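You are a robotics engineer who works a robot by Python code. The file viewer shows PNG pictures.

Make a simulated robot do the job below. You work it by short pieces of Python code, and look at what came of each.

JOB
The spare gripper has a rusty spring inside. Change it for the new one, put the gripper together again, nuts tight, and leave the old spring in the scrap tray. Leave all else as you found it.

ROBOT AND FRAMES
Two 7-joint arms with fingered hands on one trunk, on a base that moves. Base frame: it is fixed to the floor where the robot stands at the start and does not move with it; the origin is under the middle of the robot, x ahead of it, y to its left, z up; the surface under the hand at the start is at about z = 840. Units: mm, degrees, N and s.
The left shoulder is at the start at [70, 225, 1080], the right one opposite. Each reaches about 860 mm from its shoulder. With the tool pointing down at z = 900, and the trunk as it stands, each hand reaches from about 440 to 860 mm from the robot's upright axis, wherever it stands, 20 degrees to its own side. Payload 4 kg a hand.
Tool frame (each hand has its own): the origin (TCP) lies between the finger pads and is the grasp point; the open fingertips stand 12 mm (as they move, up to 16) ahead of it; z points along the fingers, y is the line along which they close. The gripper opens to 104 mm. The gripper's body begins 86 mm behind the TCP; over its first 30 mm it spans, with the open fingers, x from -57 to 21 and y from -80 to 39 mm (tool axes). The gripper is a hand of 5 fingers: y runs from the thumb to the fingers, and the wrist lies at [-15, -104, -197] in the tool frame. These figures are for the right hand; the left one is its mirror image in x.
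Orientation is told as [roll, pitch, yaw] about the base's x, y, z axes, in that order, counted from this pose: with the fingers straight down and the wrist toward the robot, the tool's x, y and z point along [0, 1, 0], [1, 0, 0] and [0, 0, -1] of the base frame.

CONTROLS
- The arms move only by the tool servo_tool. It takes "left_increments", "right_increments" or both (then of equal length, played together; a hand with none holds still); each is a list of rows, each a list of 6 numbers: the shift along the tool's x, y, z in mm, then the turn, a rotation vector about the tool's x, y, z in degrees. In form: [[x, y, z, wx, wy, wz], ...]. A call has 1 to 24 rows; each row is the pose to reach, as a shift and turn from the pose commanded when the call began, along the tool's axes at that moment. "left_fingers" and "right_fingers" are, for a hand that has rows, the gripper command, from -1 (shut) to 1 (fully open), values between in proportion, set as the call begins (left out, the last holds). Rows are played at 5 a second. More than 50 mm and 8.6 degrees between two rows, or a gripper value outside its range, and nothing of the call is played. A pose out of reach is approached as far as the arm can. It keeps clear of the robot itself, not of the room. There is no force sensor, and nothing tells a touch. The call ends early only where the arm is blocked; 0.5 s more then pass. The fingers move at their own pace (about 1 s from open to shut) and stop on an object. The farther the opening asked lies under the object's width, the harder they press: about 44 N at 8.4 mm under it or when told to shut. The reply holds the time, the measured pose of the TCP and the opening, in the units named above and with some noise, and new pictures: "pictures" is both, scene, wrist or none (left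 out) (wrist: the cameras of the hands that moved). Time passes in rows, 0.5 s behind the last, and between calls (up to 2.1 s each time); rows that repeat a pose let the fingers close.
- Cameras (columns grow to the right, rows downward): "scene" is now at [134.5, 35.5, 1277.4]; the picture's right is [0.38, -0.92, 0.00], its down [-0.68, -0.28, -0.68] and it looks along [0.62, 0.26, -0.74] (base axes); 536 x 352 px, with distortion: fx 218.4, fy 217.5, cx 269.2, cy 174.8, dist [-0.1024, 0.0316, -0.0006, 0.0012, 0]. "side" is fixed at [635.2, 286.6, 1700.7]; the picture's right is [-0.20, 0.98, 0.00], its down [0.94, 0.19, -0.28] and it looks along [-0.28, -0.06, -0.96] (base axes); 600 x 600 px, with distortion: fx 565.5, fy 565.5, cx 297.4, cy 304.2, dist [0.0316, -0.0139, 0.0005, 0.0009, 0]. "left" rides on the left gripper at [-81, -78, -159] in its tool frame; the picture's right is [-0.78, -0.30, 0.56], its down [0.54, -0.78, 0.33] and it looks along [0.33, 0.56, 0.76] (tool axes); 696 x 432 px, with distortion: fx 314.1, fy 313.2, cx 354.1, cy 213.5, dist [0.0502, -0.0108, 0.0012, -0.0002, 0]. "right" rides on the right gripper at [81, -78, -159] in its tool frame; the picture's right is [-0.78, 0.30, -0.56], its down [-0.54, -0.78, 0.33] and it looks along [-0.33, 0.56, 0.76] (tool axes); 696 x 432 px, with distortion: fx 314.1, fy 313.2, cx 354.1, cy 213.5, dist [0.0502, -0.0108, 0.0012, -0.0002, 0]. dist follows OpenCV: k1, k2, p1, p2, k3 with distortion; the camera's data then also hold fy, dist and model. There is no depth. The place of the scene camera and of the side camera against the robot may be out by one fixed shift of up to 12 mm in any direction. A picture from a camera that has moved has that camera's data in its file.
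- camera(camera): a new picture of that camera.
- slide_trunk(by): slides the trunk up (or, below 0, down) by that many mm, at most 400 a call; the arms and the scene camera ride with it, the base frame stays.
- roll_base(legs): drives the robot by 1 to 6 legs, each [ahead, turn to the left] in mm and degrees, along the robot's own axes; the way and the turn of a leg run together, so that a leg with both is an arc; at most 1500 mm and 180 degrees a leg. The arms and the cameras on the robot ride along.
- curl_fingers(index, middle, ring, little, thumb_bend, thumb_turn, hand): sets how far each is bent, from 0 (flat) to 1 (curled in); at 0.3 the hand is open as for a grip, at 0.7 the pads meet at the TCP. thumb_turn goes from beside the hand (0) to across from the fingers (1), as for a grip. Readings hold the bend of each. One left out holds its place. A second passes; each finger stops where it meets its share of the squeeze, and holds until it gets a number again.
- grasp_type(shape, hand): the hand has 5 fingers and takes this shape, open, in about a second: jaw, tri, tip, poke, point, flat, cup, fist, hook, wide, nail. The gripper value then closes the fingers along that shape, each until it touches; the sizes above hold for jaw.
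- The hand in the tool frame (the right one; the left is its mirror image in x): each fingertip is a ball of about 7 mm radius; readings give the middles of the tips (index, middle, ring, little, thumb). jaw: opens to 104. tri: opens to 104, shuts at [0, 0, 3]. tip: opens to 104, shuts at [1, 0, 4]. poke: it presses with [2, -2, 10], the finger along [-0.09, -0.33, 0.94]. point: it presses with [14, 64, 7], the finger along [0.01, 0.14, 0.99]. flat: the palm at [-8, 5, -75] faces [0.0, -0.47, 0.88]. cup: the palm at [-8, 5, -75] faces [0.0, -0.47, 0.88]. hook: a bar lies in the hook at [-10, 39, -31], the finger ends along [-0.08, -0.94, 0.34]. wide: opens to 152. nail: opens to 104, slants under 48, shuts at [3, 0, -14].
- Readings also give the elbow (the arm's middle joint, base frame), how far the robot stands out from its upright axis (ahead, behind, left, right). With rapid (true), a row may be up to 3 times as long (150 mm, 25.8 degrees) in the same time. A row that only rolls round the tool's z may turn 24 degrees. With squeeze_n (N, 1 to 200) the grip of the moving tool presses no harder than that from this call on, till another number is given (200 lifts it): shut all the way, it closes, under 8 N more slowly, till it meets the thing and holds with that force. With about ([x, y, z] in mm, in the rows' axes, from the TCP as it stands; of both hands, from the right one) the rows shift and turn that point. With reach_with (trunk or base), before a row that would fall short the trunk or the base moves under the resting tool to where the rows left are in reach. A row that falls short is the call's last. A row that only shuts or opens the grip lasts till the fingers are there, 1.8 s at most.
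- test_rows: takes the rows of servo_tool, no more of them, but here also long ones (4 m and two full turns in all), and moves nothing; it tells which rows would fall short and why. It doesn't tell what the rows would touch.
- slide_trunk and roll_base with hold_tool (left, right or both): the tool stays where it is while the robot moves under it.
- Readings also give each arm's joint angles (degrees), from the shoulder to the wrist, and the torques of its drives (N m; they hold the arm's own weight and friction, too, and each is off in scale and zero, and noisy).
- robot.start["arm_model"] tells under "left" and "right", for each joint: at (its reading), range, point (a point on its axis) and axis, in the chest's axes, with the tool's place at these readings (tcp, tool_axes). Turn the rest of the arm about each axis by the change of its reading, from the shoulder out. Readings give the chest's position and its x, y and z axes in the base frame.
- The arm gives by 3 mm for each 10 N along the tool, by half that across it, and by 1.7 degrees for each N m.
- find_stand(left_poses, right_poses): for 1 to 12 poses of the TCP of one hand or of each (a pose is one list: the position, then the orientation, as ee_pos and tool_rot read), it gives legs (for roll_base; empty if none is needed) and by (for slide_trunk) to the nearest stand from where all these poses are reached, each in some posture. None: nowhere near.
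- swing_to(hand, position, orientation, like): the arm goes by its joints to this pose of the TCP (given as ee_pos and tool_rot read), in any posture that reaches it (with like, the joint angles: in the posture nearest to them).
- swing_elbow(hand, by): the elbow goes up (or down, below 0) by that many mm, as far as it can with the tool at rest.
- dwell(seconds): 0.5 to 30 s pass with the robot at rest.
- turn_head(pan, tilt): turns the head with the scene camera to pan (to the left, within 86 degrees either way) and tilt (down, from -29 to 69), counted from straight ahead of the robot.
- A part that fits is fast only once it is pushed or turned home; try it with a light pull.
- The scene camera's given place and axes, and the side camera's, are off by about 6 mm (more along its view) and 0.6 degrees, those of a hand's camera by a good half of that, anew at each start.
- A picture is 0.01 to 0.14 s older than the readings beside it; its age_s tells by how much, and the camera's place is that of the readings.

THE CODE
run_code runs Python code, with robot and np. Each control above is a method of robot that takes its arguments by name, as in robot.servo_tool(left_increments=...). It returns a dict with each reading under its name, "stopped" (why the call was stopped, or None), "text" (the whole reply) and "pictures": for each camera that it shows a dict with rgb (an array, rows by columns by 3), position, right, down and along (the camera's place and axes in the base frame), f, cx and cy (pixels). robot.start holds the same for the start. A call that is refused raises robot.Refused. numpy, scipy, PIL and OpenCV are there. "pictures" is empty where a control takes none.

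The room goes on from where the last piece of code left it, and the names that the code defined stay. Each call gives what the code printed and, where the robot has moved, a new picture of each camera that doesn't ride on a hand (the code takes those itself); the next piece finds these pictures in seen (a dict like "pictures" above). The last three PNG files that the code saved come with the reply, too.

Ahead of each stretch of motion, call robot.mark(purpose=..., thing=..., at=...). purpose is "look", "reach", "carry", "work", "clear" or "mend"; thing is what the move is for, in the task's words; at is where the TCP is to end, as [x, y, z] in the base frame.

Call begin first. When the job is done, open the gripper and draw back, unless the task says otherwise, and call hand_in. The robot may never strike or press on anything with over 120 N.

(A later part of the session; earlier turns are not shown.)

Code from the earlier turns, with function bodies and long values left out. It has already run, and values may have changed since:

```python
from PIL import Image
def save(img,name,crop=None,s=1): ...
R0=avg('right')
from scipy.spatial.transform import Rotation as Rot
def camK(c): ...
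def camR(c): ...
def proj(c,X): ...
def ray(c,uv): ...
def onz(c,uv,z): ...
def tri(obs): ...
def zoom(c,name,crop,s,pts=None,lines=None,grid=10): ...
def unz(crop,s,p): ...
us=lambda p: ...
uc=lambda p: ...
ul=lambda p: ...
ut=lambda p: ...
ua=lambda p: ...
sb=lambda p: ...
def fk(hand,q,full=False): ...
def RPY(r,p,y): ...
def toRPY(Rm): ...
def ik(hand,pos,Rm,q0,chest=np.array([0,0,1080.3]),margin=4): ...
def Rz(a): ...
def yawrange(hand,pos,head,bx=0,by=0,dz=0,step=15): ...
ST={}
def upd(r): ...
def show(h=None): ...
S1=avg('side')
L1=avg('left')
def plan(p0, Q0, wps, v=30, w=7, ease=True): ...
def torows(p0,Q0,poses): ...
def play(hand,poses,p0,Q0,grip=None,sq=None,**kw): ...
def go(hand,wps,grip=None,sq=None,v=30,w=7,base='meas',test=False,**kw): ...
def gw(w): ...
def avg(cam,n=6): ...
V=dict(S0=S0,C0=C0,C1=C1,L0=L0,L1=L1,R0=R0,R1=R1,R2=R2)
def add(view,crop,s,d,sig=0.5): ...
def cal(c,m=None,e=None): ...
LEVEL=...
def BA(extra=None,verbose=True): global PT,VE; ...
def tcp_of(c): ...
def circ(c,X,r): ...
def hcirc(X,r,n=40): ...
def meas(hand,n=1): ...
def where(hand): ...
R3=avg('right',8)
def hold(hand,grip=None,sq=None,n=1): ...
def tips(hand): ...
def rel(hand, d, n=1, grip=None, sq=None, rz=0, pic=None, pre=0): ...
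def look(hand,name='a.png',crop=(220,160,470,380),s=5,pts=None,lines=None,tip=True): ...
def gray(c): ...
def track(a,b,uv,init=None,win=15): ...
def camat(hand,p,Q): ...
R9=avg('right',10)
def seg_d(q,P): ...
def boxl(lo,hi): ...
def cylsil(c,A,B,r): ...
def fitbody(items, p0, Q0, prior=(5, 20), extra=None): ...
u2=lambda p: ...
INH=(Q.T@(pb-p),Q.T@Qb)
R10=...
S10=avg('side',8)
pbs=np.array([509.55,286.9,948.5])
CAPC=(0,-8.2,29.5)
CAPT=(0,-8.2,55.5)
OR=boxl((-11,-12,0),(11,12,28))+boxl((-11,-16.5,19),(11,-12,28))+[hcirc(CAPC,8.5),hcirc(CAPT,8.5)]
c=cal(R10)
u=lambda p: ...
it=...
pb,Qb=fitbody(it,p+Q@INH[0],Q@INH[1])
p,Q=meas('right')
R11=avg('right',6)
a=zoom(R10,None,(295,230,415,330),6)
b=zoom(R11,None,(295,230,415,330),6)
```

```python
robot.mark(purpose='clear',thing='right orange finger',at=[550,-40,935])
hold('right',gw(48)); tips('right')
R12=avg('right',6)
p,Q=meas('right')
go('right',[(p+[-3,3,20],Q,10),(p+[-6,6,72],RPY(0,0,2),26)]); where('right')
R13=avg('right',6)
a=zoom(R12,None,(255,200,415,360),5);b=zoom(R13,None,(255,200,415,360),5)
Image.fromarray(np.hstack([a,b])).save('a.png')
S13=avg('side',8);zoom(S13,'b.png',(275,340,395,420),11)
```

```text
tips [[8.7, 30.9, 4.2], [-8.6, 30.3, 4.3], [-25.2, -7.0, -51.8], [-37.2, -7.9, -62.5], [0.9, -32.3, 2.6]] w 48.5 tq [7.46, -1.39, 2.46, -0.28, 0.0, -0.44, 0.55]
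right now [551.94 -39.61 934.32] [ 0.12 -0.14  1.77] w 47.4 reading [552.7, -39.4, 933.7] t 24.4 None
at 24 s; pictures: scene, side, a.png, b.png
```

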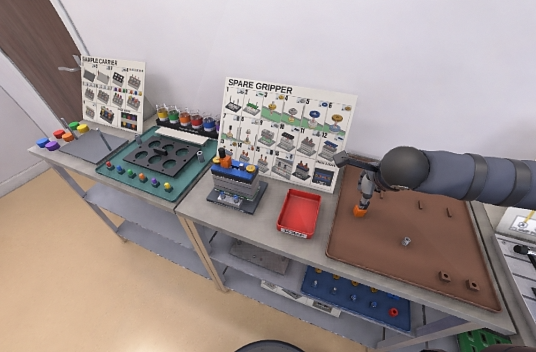

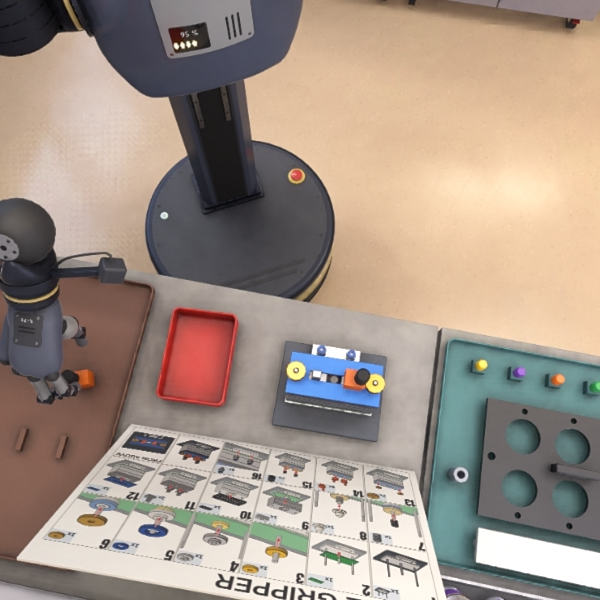

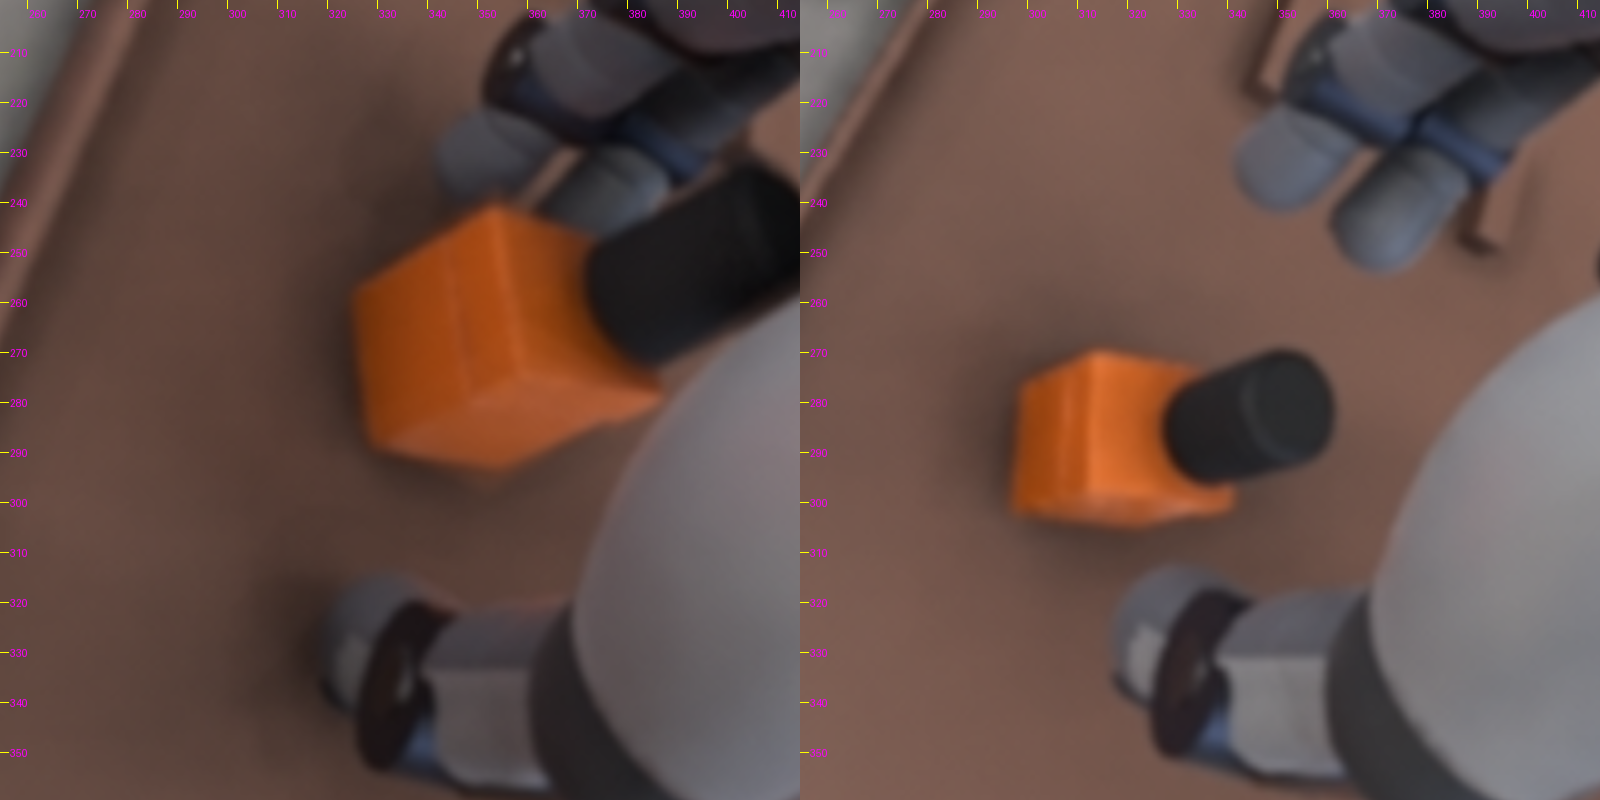

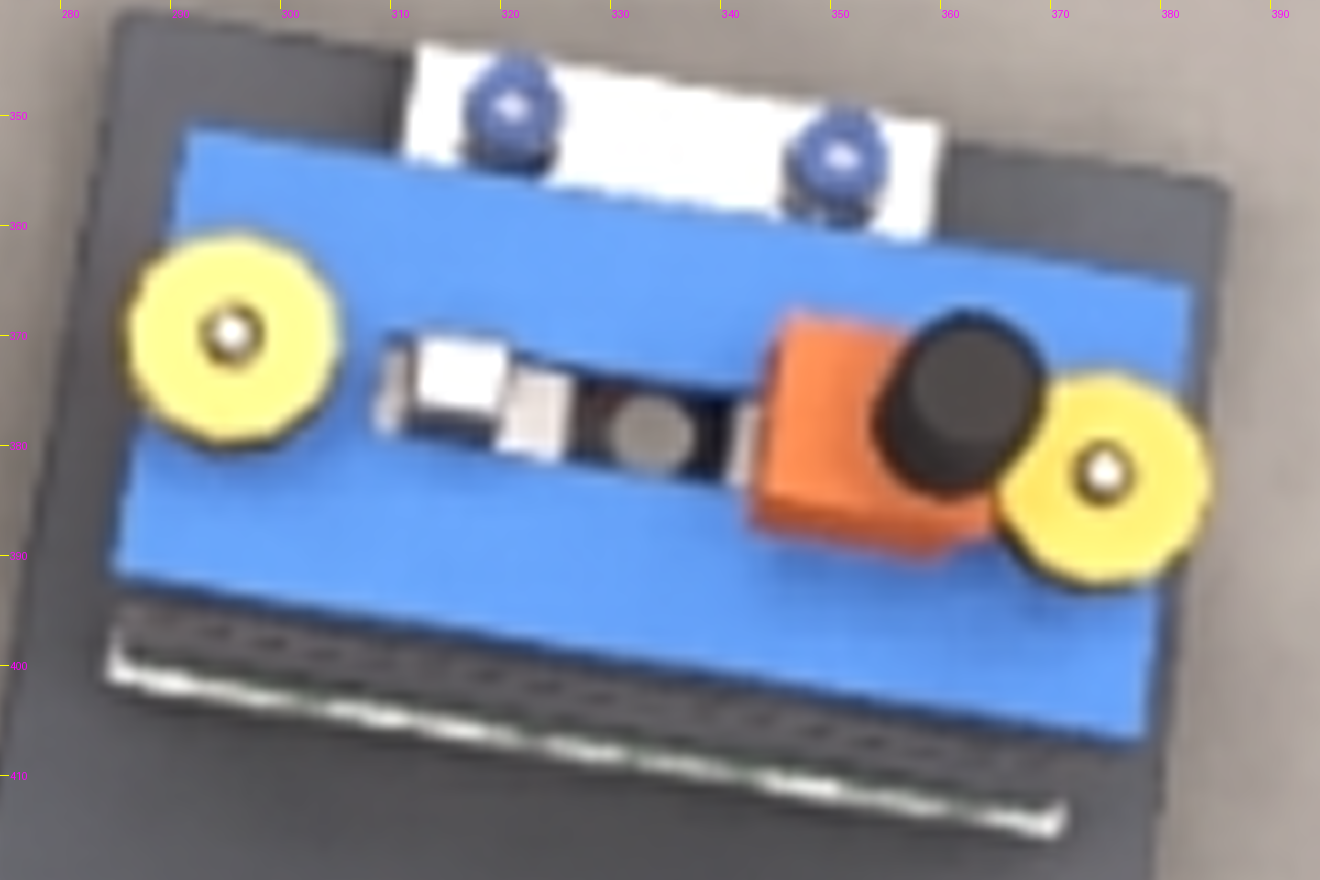

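```python
where('left'); print(ST['trunk travel left (down, up)'],ST['chest position'])
wps=[((400,440,1100),RPY(0,0,10),45),((508,338,1045),RPY(0,0,2),35)]
r=go('left',wps,test=True)
```

```text
left now [  94.33  623.34 1201.77] [-0.05  0.13 29.94] w 103.7 reading [93.7, 626.0, 1201.8] t 24.4 None
[-657.0, 283.0] [-0.2, 0.5, 1159.6]
14 every row is in reach
left fingertips at the last pose, as now bent (base frame): [[566.0, 335.0, 1043.0], [566.0, 352.0, 1042.0], [566.0, 369.0, 1046.0], [563.0, 384.0, 1065.0], [448.0, 337.0, 1044.0]]
at 24 s; pictures: scene, side
```

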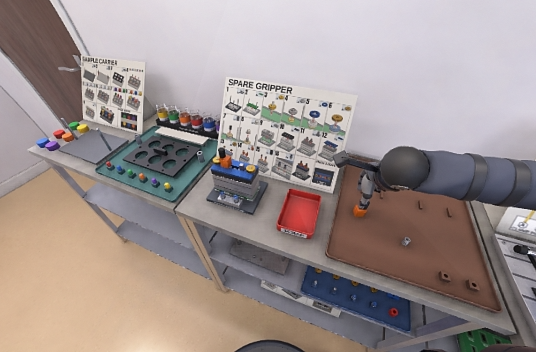

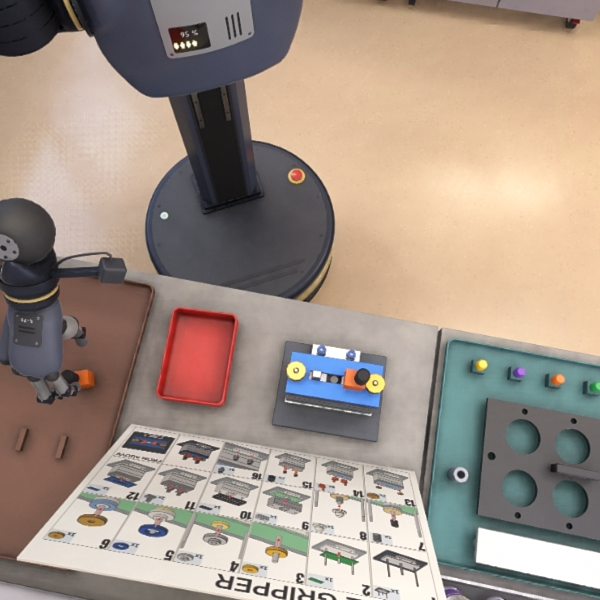

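```python
print(tcp_of(L1)[0])
robot.mark(purpose='reach',thing='left orange finger',at=[508,338,975])
upd(robot.grasp_type(shape='tri',hand='left'))
go('left',[((400,440,1100),RPY(0,0,10),45),((508,338,1030),RPY(0,0,2),32)],grip=gw(46)); where('left');tips('left')
L2=look('left',crop=(300,160,600,420),pts=np.array(list(PT.values())));V['L2']=L2
```

```text
[  94.27  623.52 1201.58]
left now [ 494.68  350.66 1032.7 ] [-0.92 -2.23  2.15] w 46.0 reading [494.7, 351.7, 1032.7] t 30.2 None
tips [[-9.3, 29.9, 3.2], [9.1, 29.9, 4.0], [24.6, -7.2, -54.6], [36.8, -7.7, -61.0], [0.7, -31.5, 4.0]] w 46.0 tq [14.98, 1.08, 8.78, -1.6, -0.32, 0.75, 0.05]
at 30 s; pictures: scene, side, a.png
```

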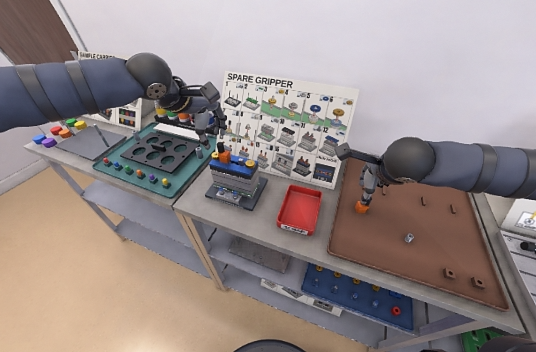

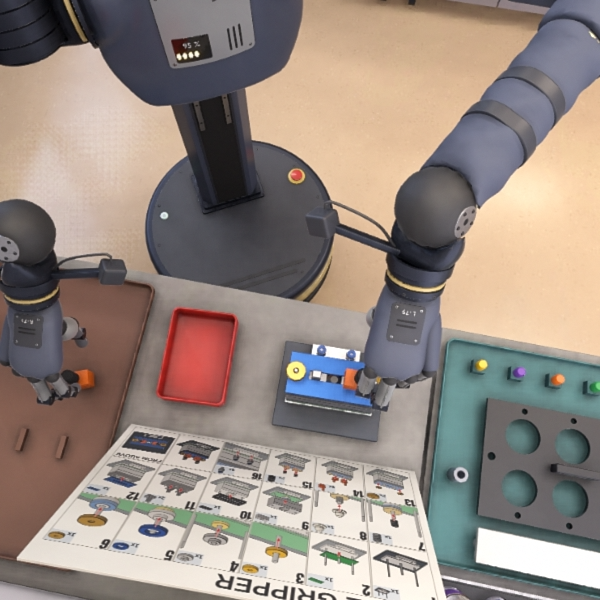

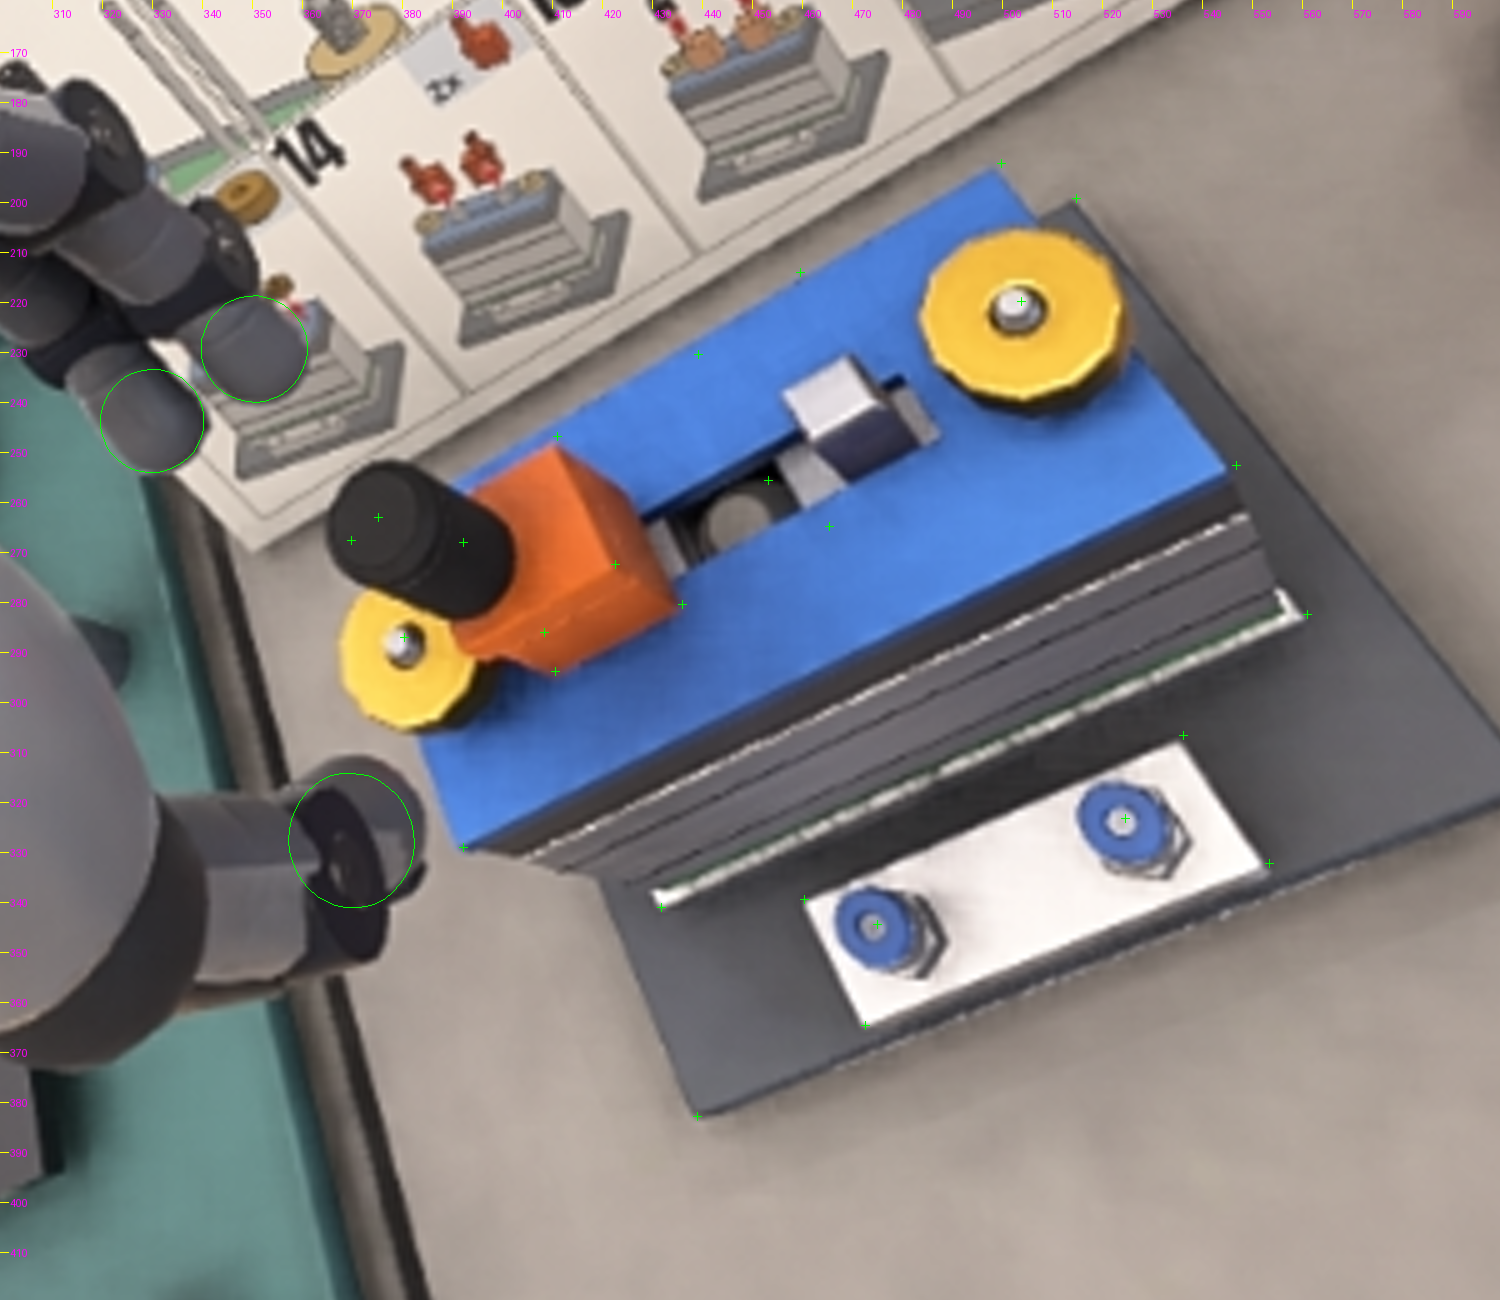

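```python
where('left'); print(ST['text'])
r=robot.test_rows(left_increments=[[0,0,0,0,0,0]]); print(r['text'])
```

```text
left now [ 494.68  350.66 1032.7 ] [-0.92 -2.23  2.15] w 46.0 reading [494.7, 351.7, 1032.7] t 30.2 None
time_s: 30.2
left_ee_pos: [494.7, 351.7, 1032.7]
left_tool_rot: [-0.9, -2.2, 2.0]
left_grip_width: 46.0
left_shape: tri
left_bend: [0.52, 0.53, 0.95, 0.96, 0.52, 1.0]
left_fingertips: [[-9.3, 29.9, 3.2], [9.1, 29.9, 4.0], [24.6, -7.2, -54.6], [36.8, -7.7, -61.0], [0.7, -31.5, 4.0]]
left_joint angles: [-67.6, 147.8, 74.2, 95.3, 84.3, -52.5, 41.4]
left_joint torques: [14.98, 1.08, 8.78, -1.6, -0.32, 0.75, 0.05]
left_elbow: [104.6, 504.2, 1244.7]
right_ee_pos: [553.7, -39.6, 931.5]
right_tool_rot: [0.1, 0.1, 1.9]
right_grip_width: 47.4
right_shape: tri
right_bend: [0.51, 0.51, 0.95, 0.96, 0.53, 1.0]
right_fingertips: [[8.7, 30.9, 4.2], [-8.6, 30.3, 4.3], [-25.1, -8.1, -54.6], [-37.2, -7.9, -62.5], [0.9, -32.7, 3.6]]
right_joint angles: [108.9, 71.1, -113.6, 132.8, -126.8, 82.4, -86.3]
right_joint torques: [8.42, -4.19, 5.91, -1.45, -0.79, 0.12, 0.44]
right_elbow: [429.0, -364.8, 1172.3]
left joints allow a turn about the tool's z of: [110.0, -130.0]
trunk travel left (down, up): [-657.0, 283.0]
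robot x, y, heading: [-2.0, -3.0, 29.8]
stands out: [669.0, 270.0, 458.0, 602.0]
chest position: [-0.9, -0.4, 1141.3]
chest axes: [[0.8672, 0.498, -0.0007], [-0.498, 0.8672, 0.0003], [0.0007, 0.0001, 1.0]]
head pan, tilt: [-8.1, 44.9]
every row is in reach
left fingertips at the last pose, as now bent (base frame): [[538.0, 331.0, 1027.0], [537.0, 349.0, 1027.0], [499.0, 364.0, 1086.0], [498.0, 376.0, 1092.0], [476.0, 338.0, 1028.0]]
at 30 s; pictures: scene, side
```

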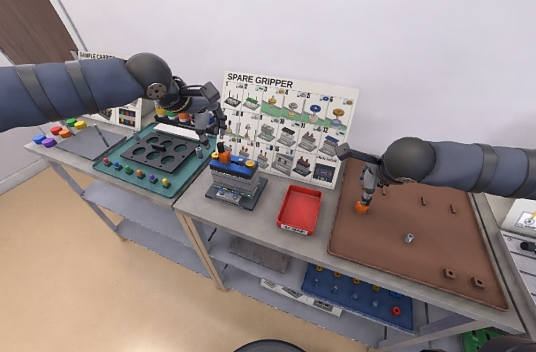

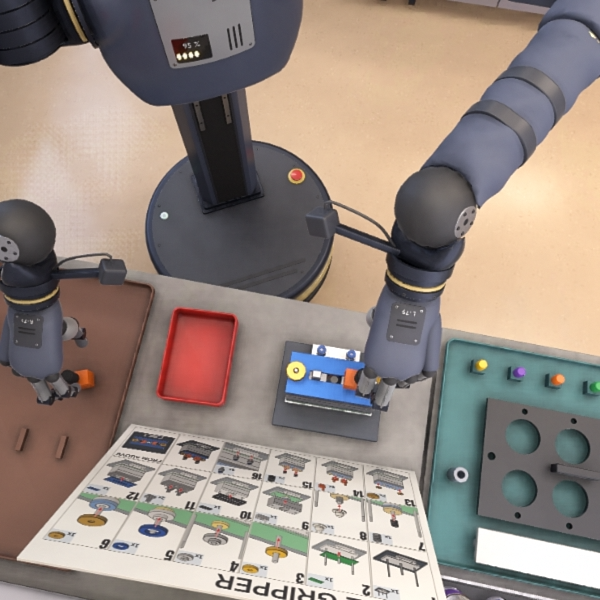

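```python
def chest():
    return np.array(ST['chest position']),np.array(ST['chest axes']).T
def fkw(hand,q):
    c,A=chest();p,Q,pts=fk(hand,q,True);return c+A@p,A@Q,[c+A@x for x in pts]
def ikw(hand,pos,Q,q0,margin=4):
    c,A=chest();return ik(hand,A.T@(np.array(pos,float)-c),A.T@Q,np.array(q0,float),np.zeros(3),margin)
qc=np.array(ST['left_joint angles']);print(fkw('left',qc)[0])
qreg=np.array([qc[0]+180,180-qc[1],qc[2]-180,*qc[3:]]);print(qreg,fkw('left',qreg)[0])
for tgt in [((508,338,1040),2),((508,338,975),2),((507,363,962),60),((507,363,962),-60),((450,430,860),2)]:
    q,e=ikw('left',tgt[0],RPY(0,0,tgt[1]),[90,30,-85,95,90,-70,60]);print(tgt,q,round(e,2),fkw('left',q)[2][3])
qt,e=ikw('left',(490,360,1070),RPY(0,0,2),[90,30,-85,95,90,-70,60])
for name,qa in [('direct',qc),('start',np.array([8.8,88.8,39.4,102.8,91.5,-101.2,12.3]))]:
    print(name)
    for s in np.linspace(0,1,9):
        p,Q,pts=fkw('left',qa+(qt-qa)*s);print('  ',p.round(),toRPY(Q).round(),'elbow',pts[3].round())
```

```text
[ 492.92  350.93 1033.43]
[ 112.4   32.2 -105.8   95.3   84.3  -52.5   41.4] [ 492.85  350.93 1033.62]
((508, 338, 1040), 2) [ 99.53  28.51 -86.64  90.1   76.77 -67.5   37.45] 0.0 [ 133.86  497.72 1192.15]
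((508, 338, 975), 2) [ 94.41  29.38 -90.71  92.4   70.7  -61.68  40.86] 0.0 [ 132.77  502.27 1164.04]
((507, 363, 962), 60) [ 98.36  16.79 -98.47  85.56  61.88 -90.43  99.55] 0.0 [ 185.88  454.29 1185.27]
((507, 363, 962), -60) [ 86.39  23.55 -79.12  61.84 112.27 -74.2  -54.79] 0.0 [ 159.7   482.45 1125.65]
((450, 430, 860), 2) [ 78.26  44.35 -88.4   95.97  62.59 -51.22  31.38] 0.01 [  52.09  538.91 1091.22]
direct
   [ 493.  351. 1033.] [-1. -2.  2.] elbow [ 102.  502. 1247.]
   [ 414.  553. 1107.] [ 9. -7. 22.] elbow [  -9.  518. 1297.]
   [ 285.  687. 1142.] [  6. -11.  42.] elbow [-117.  519. 1287.]
   [ 186.  743. 1104.] [-4. -8. 55.] elbow [-188.  518. 1227.]
   [ 178.  735. 1028.] [-16.  -1.  58.] elbow [-200.  525. 1146.]
   [257. 674. 977.] [-25.   3.  49.] elbow [-150.  539. 1081.]
   [367. 573. 981.] [-27.   3.  33.] elbow [ -60.  550. 1063.]
   [ 451.  455. 1023.] [-19.   1.  16.] elbow [  40.  545. 1105.]
   [ 490.  360. 1070.] [-0. -0.  2.] elbow [ 116.  509. 1195.]
start
   [  93.  624. 1182.] [-0.  0. 30.] elbow [-204.  523. 1150.]
   [ 124.  632. 1137.] [-9.  0. 31.] elbow [-189.  529. 1111.]
   [ 174.  624. 1100.] [-16.   1.  29.] elbow [-158.  536. 1080.]
   [ 238.  599. 1076.] [-21.   1.  26.] elbow [-115.  544. 1061.]
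   [ 307.  558. 1064.] [-23.   1.  21.] elbow [ -65.  549. 1058.]
   [ 370.  504. 1063.] [-22.   1.  15.] elbow [ -12.  550. 1072.]
   [ 423.  447. 1066.] [-18.   0.  10.] elbow [  39.  544. 1101.]
   [ 462.  395. 1068.] [-10.   0.   5.] elbow [  83.  531. 1143.]
   [ 490.  360. 1070.] [-0. -0.  2.] elbow [ 116.  509. 1195.]
at 30 s; pictures: none, as the robot has not moved
```

```python
def swingcheck(hand,qa,qb):
    P=np.array([fkw(hand,qa+(qb-qa)*s)[0] for s in np.linspace(0,1,21)])
    a,b=P[0],P[-1];t=np.clip((P-a)@(b-a)/((b-a)@(b-a)),0,1);d=np.linalg.norm(P-(a+np.outer(t,b-a)),axis=1)
    return round(d.max()),round(min(a[2],b[2])-P[:,2].min()),P[:,2].min().round()
qt,e=ikw('left',(470,375,1080),RPY(0,0,2),[90,30,-85,95,90,-70,60]);print(qt)
for pos,yaw in [((380,480,1120),15),((300,550,1140),20),((240,590,1160),25),((180,620,1170),30),((120,625,1180),30)]:
    q=qc.copy();p0=np.array([495,351,1033.])
    for s in np.linspace(0.1,1,10): q,e=ikw('left',p0+(np.array(pos)-p0)*s,RPY(0,0,2+(yaw-2)*s),q,margin=0.5)
    print(pos,q,round(e,1),swingcheck('left',q,qt))
```

```text
[100.46  35.88 -80.64  93.92  80.26 -73.11  32.53]
(380, 480, 1120) [-54.36 127.27  73.83 100.19  93.16 -67.27  33.85] 0.0 (288, 75, np.float64(1005.0))
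(300, 550, 1140) [-49.81 113.75  74.84 101.62  94.03 -74.67  26.2 ] 0.0 (183, 73, np.float64(1007.0))
(240, 590, 1160) [-45.19 106.08  75.97 100.95  93.58 -81.94  22.49] 0.0 (144, 67, np.float64(1013.0))
(180, 620, 1170) [-41.31  98.93  77.73 100.84  91.57 -88.94  19.68] 0.0 (138, 63, np.float64(1017.0))
(120, 625, 1180) [-37.92  92.18  81.95 102.06  91.96 -96.73  14.43] 0.0 (131, 51, np.float64(1029.0))
at 30 s; pictures: none, as the robot has not moved
```

```python
robot.mark(purpose='mend',thing='left arm posture, then left orange finger',at=[470,375,1090])
go('left',[((450,400,1085),RPY(0,0,5),45),((220,600,1170),RPY(0,0,25),48)]); show('left')
try:
    r=upd(robot.swing_to(hand='left',position=[480,365,1085],orientation=[0,0,2],like=[float(x) for x in qt])); show('left')
except robot.Refused as e: print('refused',e)
where('left')
```

```text
left pos [235.7, 588.6, 1181.8] rot [1.8, 1.8, 24.6] w 46.1 tri q [-40.1, 109.1, 72.8, 98.1, 95.8, -85.4, 20.9]
t 32.7 stopped None
left pos [480.7, 365.2, 1085.1] rot [-0.3, -0.2, 2.1] w 46.1 tri q [99.1, 33.4, -77.9, 92.3, 78.9, -75.0, 33.0]
t 37.9 stopped None
left now [ 480.24  364.34 1085.67] [-0.26 -0.16  1.99] w 46.1 reading [480.7, 365.2, 1085.1] t 37.9 None
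at 38 s; pictures: scene, side
```

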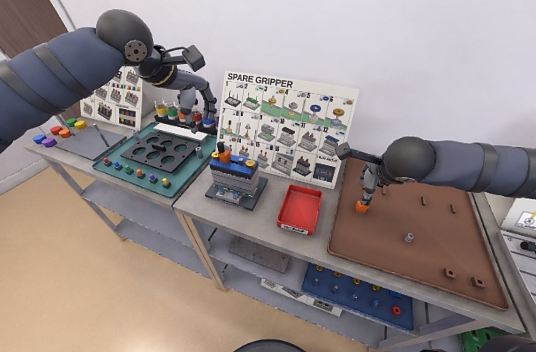

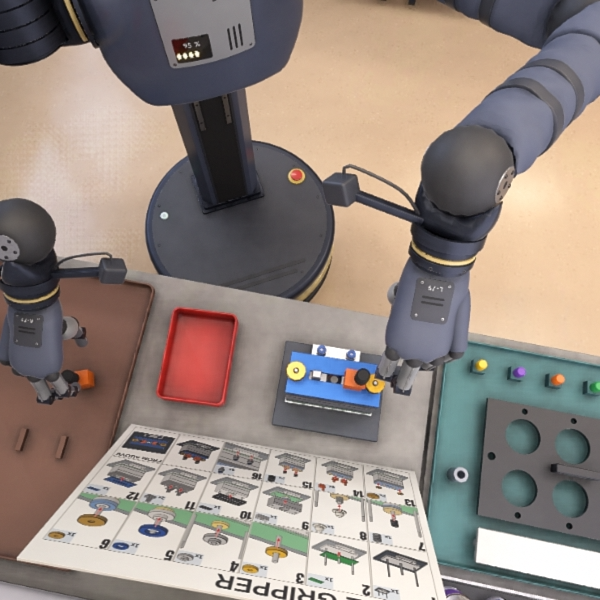

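```python
add('L2',(300,160),5,dict(studR=(1014,303),studL=(400,641),capL=(372,517),blueFL=(460,850),blueFR=(1226,470),blueBR=(995,168),baseFL=(698,1115),baseBR=(1072,202),fitL=(872,927),fitR=(1122,822),whiteFL=(863,1027),whiteFR=(1263,866),whiteBL=(803,902),whiteBR=(1180,740),orL_inF=(612,566),orL_inB=(555,443),orL_inFb=(677,603),orL_outFb=(553,674),pedFL=(659,908),pedFR=(1302,619)),.4)
L3=avg('left');V['L3']=L3
robot.mark(purpose='reach',thing='left orange finger',at=[508,338,975])
go('left',[((506,340,1035),RPY(0,0,2),30),((508,338,1005),RPY(0,0,2),15)]); where('left')
L4=look('left',crop=(300,150,620,420),s=5,pts=np.array(list(PT.values())));V['L4']=L4
```

```text
left now [ 507.71  336.43 1003.89] [0.17 0.04 2.08] w 46.1 reading [507.9, 337.9, 1003.5] t 39.7 None
at 40 s; pictures: scene, side, a.png
```

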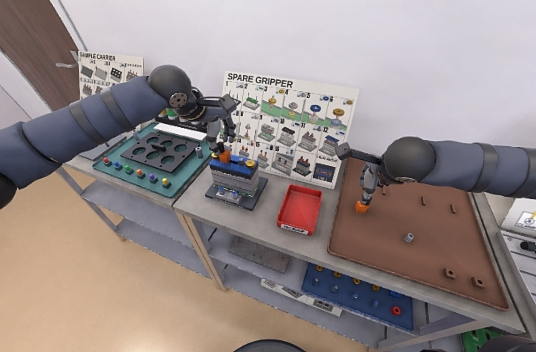

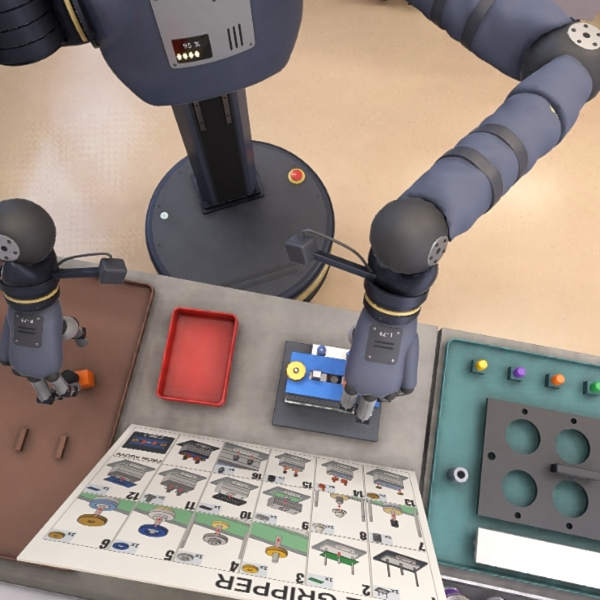

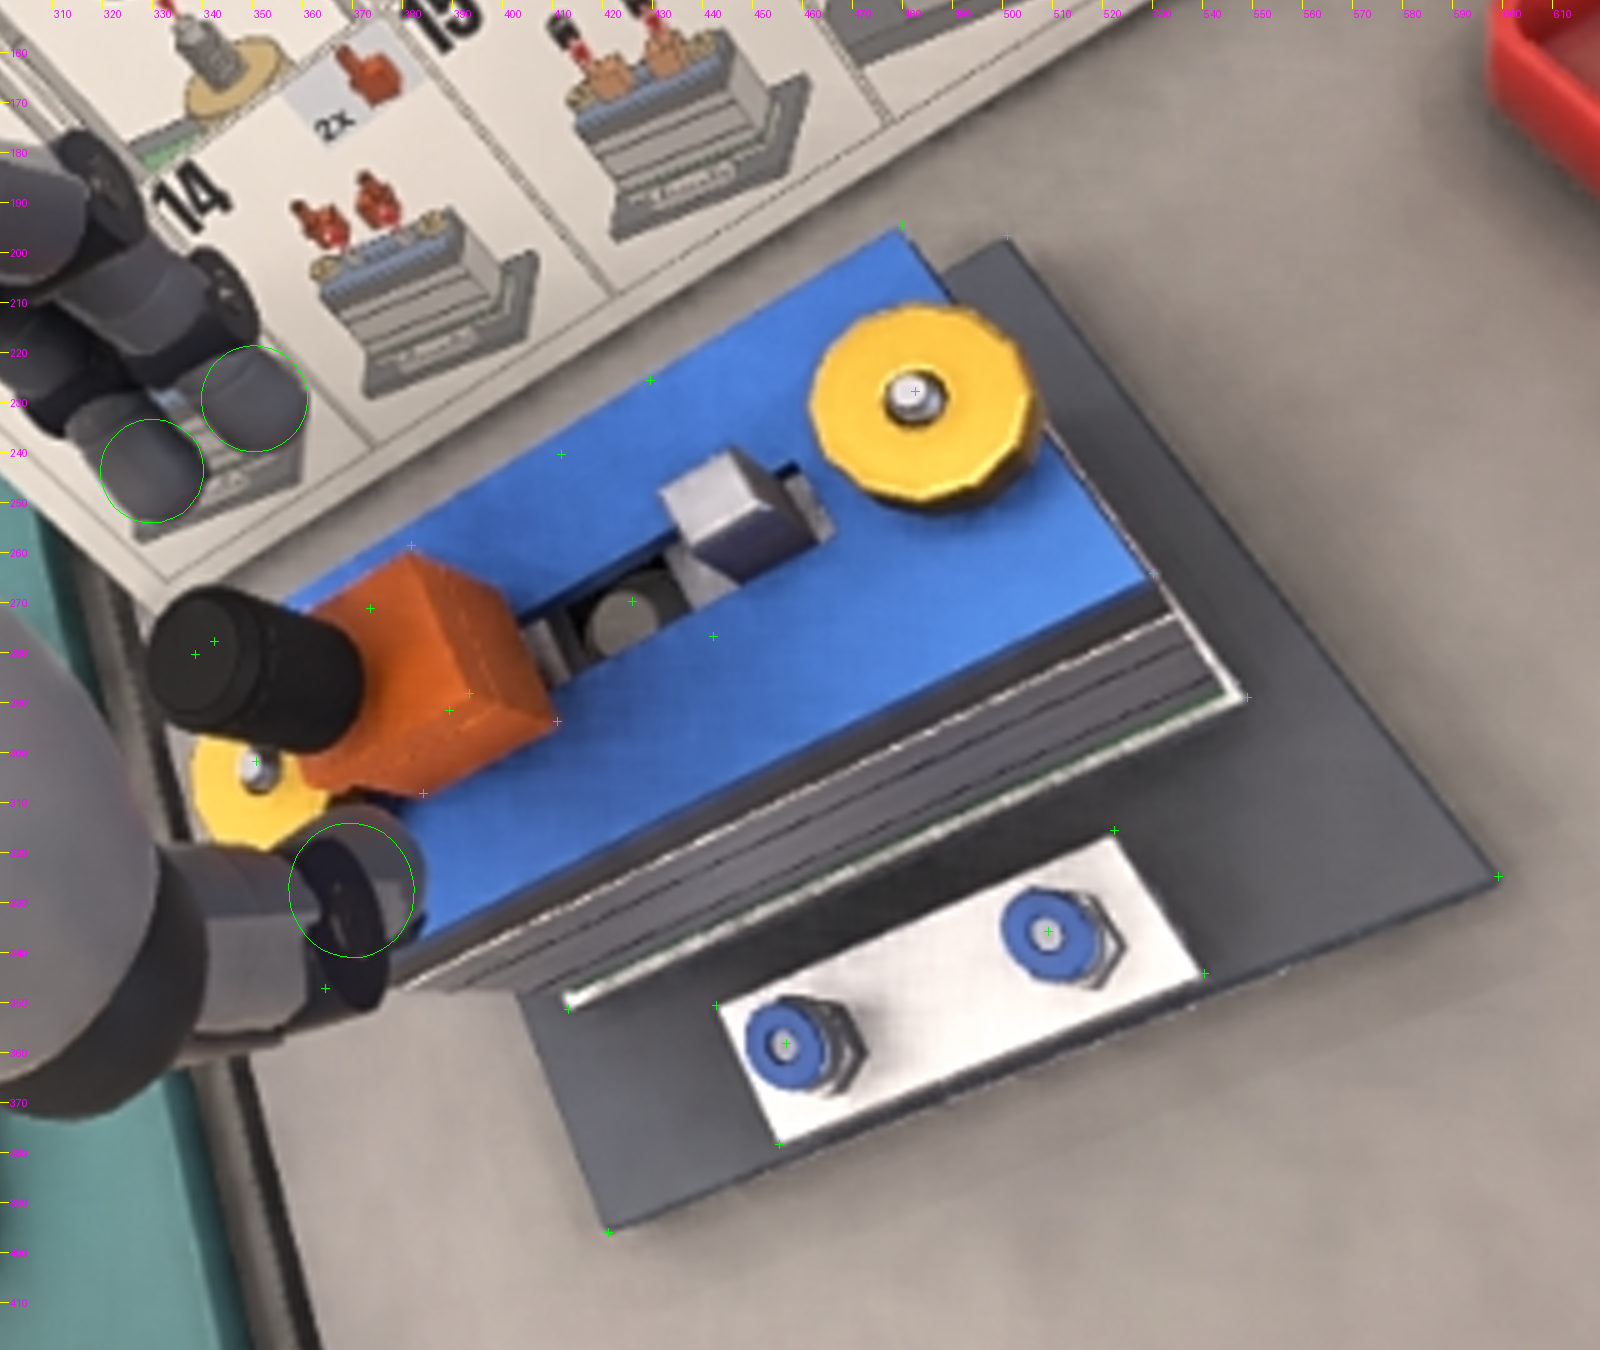

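```python
add('L4',(300,150),5,dict(studR=(908,392),studL=(256,766),capL=(195,650),blueFR=(1147,576),blueBR=(899,226),baseFL=(609,1229),baseBR=(1003,236),baseFR=(1498,878),fitL=(784,1046),fitR=(1046,935),whiteFL=(780,1145),whiteFR=(1201,974),whiteBL=(717,1007),whiteBR=(1114,835),orL_inF=(467,695),orL_inB=(411,550),orL_inFb=(556,720),orL_outFb=(421,796),pedFL=(570,1010),pedFR=(1245,699),
  pegR_iB=(658,492),pegR_oB=(733,447),pegR_oF=(770,503),pegR_iF=(690,546),shaft=(620,622)),.4)
add('L2',(300,160),5,dict(pegR_iB=(782,393),pegR_oB=(848,355),pegR_oF=(882,400),pegR_iF=(812,441),shaft=(738,523)),.4)
V['R9']=R9
add('R9',(180,160),5,dict(studL=(194,398),blueBL=(205,238),baseBL=(114,236),fitL=(72,901),fitR=(322,1001),whiteFR=(331,1100),whiteBR=(390,966),blueFR=(755,945),pedFR=(536,968),pegR_iB=(650,604),pegR_iF=(627,666),pegR_oF=(698,696),orL_inB=(522,456),orL_inFb=(386,626)),.5)
add('S0',(275,340),11,dict(pegR_oF=(420,335),pegR_iF=(511,343),pegR_iB=(500,415),pegR_oB=(411,404),shaft=(652,436)),.4)
add('R3',(140,170),5,dict(shaft=(700,530)),.7)
LEVEL.append(['pegR_iB','pegR_oB','pegR_oF','pegR_iF'])
BA()
for k,p in PT.items(): print(k,p)
```

```text
side [-2.49  7.47  1.24  0.51  0.2   0.07] sd [2.14 2.65 2.02 0.18 0.15 0.13]
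scene [ 4.98 -1.86 -9.47 -0.12  0.18 -0.21] sd [3.82 3.95 4.3  0.37 0.36 0.32]
left [ 4.15 -2.47 -1.04 -0.03  0.48 -0.06] sd [1.4  1.19 1.53 0.12 0.13 0.11]
right [-0.95 -2.47 -3.52  0.27  0.07  0.16] sd [1.31 1.23 1.58 0.12 0.11 0.13]
{'S0': 0.25, 'C0': 0.45, 'L0': 0.2, 'R0': 0.24, 'R1': 0.29, 'R2': 0.32, 'R3': 0.32, 'R10': 0.15, 'L2': 0.22, 'L4': 0.22, 'R9': 0.37}
sd studL [1.11 1.11 1.87]
studL [506.17 363.23 966.26]
studR [509.78 259.26 966.26]
capL [ 507.03  343.54 1006.44]
capR [ 508.82  279.55 1006.19]
blueFL [477.85 372.03 949.66]
blueFR [482.71 248.25 949.75]
blueBL [533.96 374.29 949.74]
blueBR [538.29 250.15 949.76]
baseFL [441.56 386.15 850.04]
baseFR [447.32 231.29 850.03]
baseBL [569.11 390.91 850.11]
baseBR [574.75 235.89 850.09]
fitL [456.02 331.39 885.03]
fitR [457.62 287.4  885.  ]
whiteFL [444.51 344.97 865.5 ]
whiteFR [447.18 272.95 865.55]
orR_inF [497.63 298.78 978.83]
orR_inB [519.41 299.62 978.35]
orL_inF [496.67 323.1  978.6 ]
orL_inB [518.35 323.76 978.11]
pedBL [535.83 376.12 861.89]
whiteBL [466.68 345.78 865.5 ]
whiteBR [469.04 273.58 865.51]
pedFL [475.51 373.85 861.86]
pedFR [480.34 246.29 861.91]
orR_inFb [498.13 298.22 950.95]
orL_inFb [497.05 323.09 951.43]
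orL_outFb [496.11 346.66 950.99]
postBR [612.65  30.11 841.54]
rib1_tNL [648.17 -54.37 848.61]
rib1_tNR [648.43 -61.55 848.46]
rib1_tFL [679.53 -53.72 847.83]
rib1_bNL [648.42 -54.4  840.79]
rib1_bNR [648.99 -62.4  839.64]
pegR_iB [513.78 292.58 966.2 ]
pegR_oB [514.33 281.47 966.2 ]
pegR_oF [505.67 280.51 966.23]
pegR_iF [504.95 291.94 966.21]
shaft [508.24 311.09 942.93]
at 40 s; pictures: none, as the robot has not moved
```

```python
YAW=2.05
go('left',[((507.0,338.0,975.3),RPY(0,0,YAW),12)]); where('left')
L5=avg('left')
hold('left',-1,10); tips('left'); where('left'); print(ST['left_bend'])
L6=look('left','b.png',crop=(280,190,460,370),s=5)
a=zoom(L5,None,(280,190,460,370),4);b=zoom(L6,None,(280,190,460,370),4)
Image.fromarray(np.hstack([a,b])).save('a.png')
```

```text
left now [508.1  342.18 975.04] [0.14 0.04 1.95] w 46.1 reading [506.7, 341.8, 973.6] t 40.7 None
tips [[-9.0, 14.8, 4.8], [8.8, 14.7, 3.9], [25.1, -6.5, -64.6], [36.5, -5.9, -68.6], [-1.9, -16.8, 3.2]] w 16.7 tq [16.21, 1.77, 8.87, 0.89, -0.35, 0.35, 0.1]
left now [506.46 340.59 974.76] [0.1  0.05 2.04] w 16.7 reading [506.7, 342.0, 975.8] t 43.4 None
[0.63, 0.64, 1.0, 1.0, 0.63, 1.0]
at 43 s; pictures: scene, side, b.png, a.png
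```

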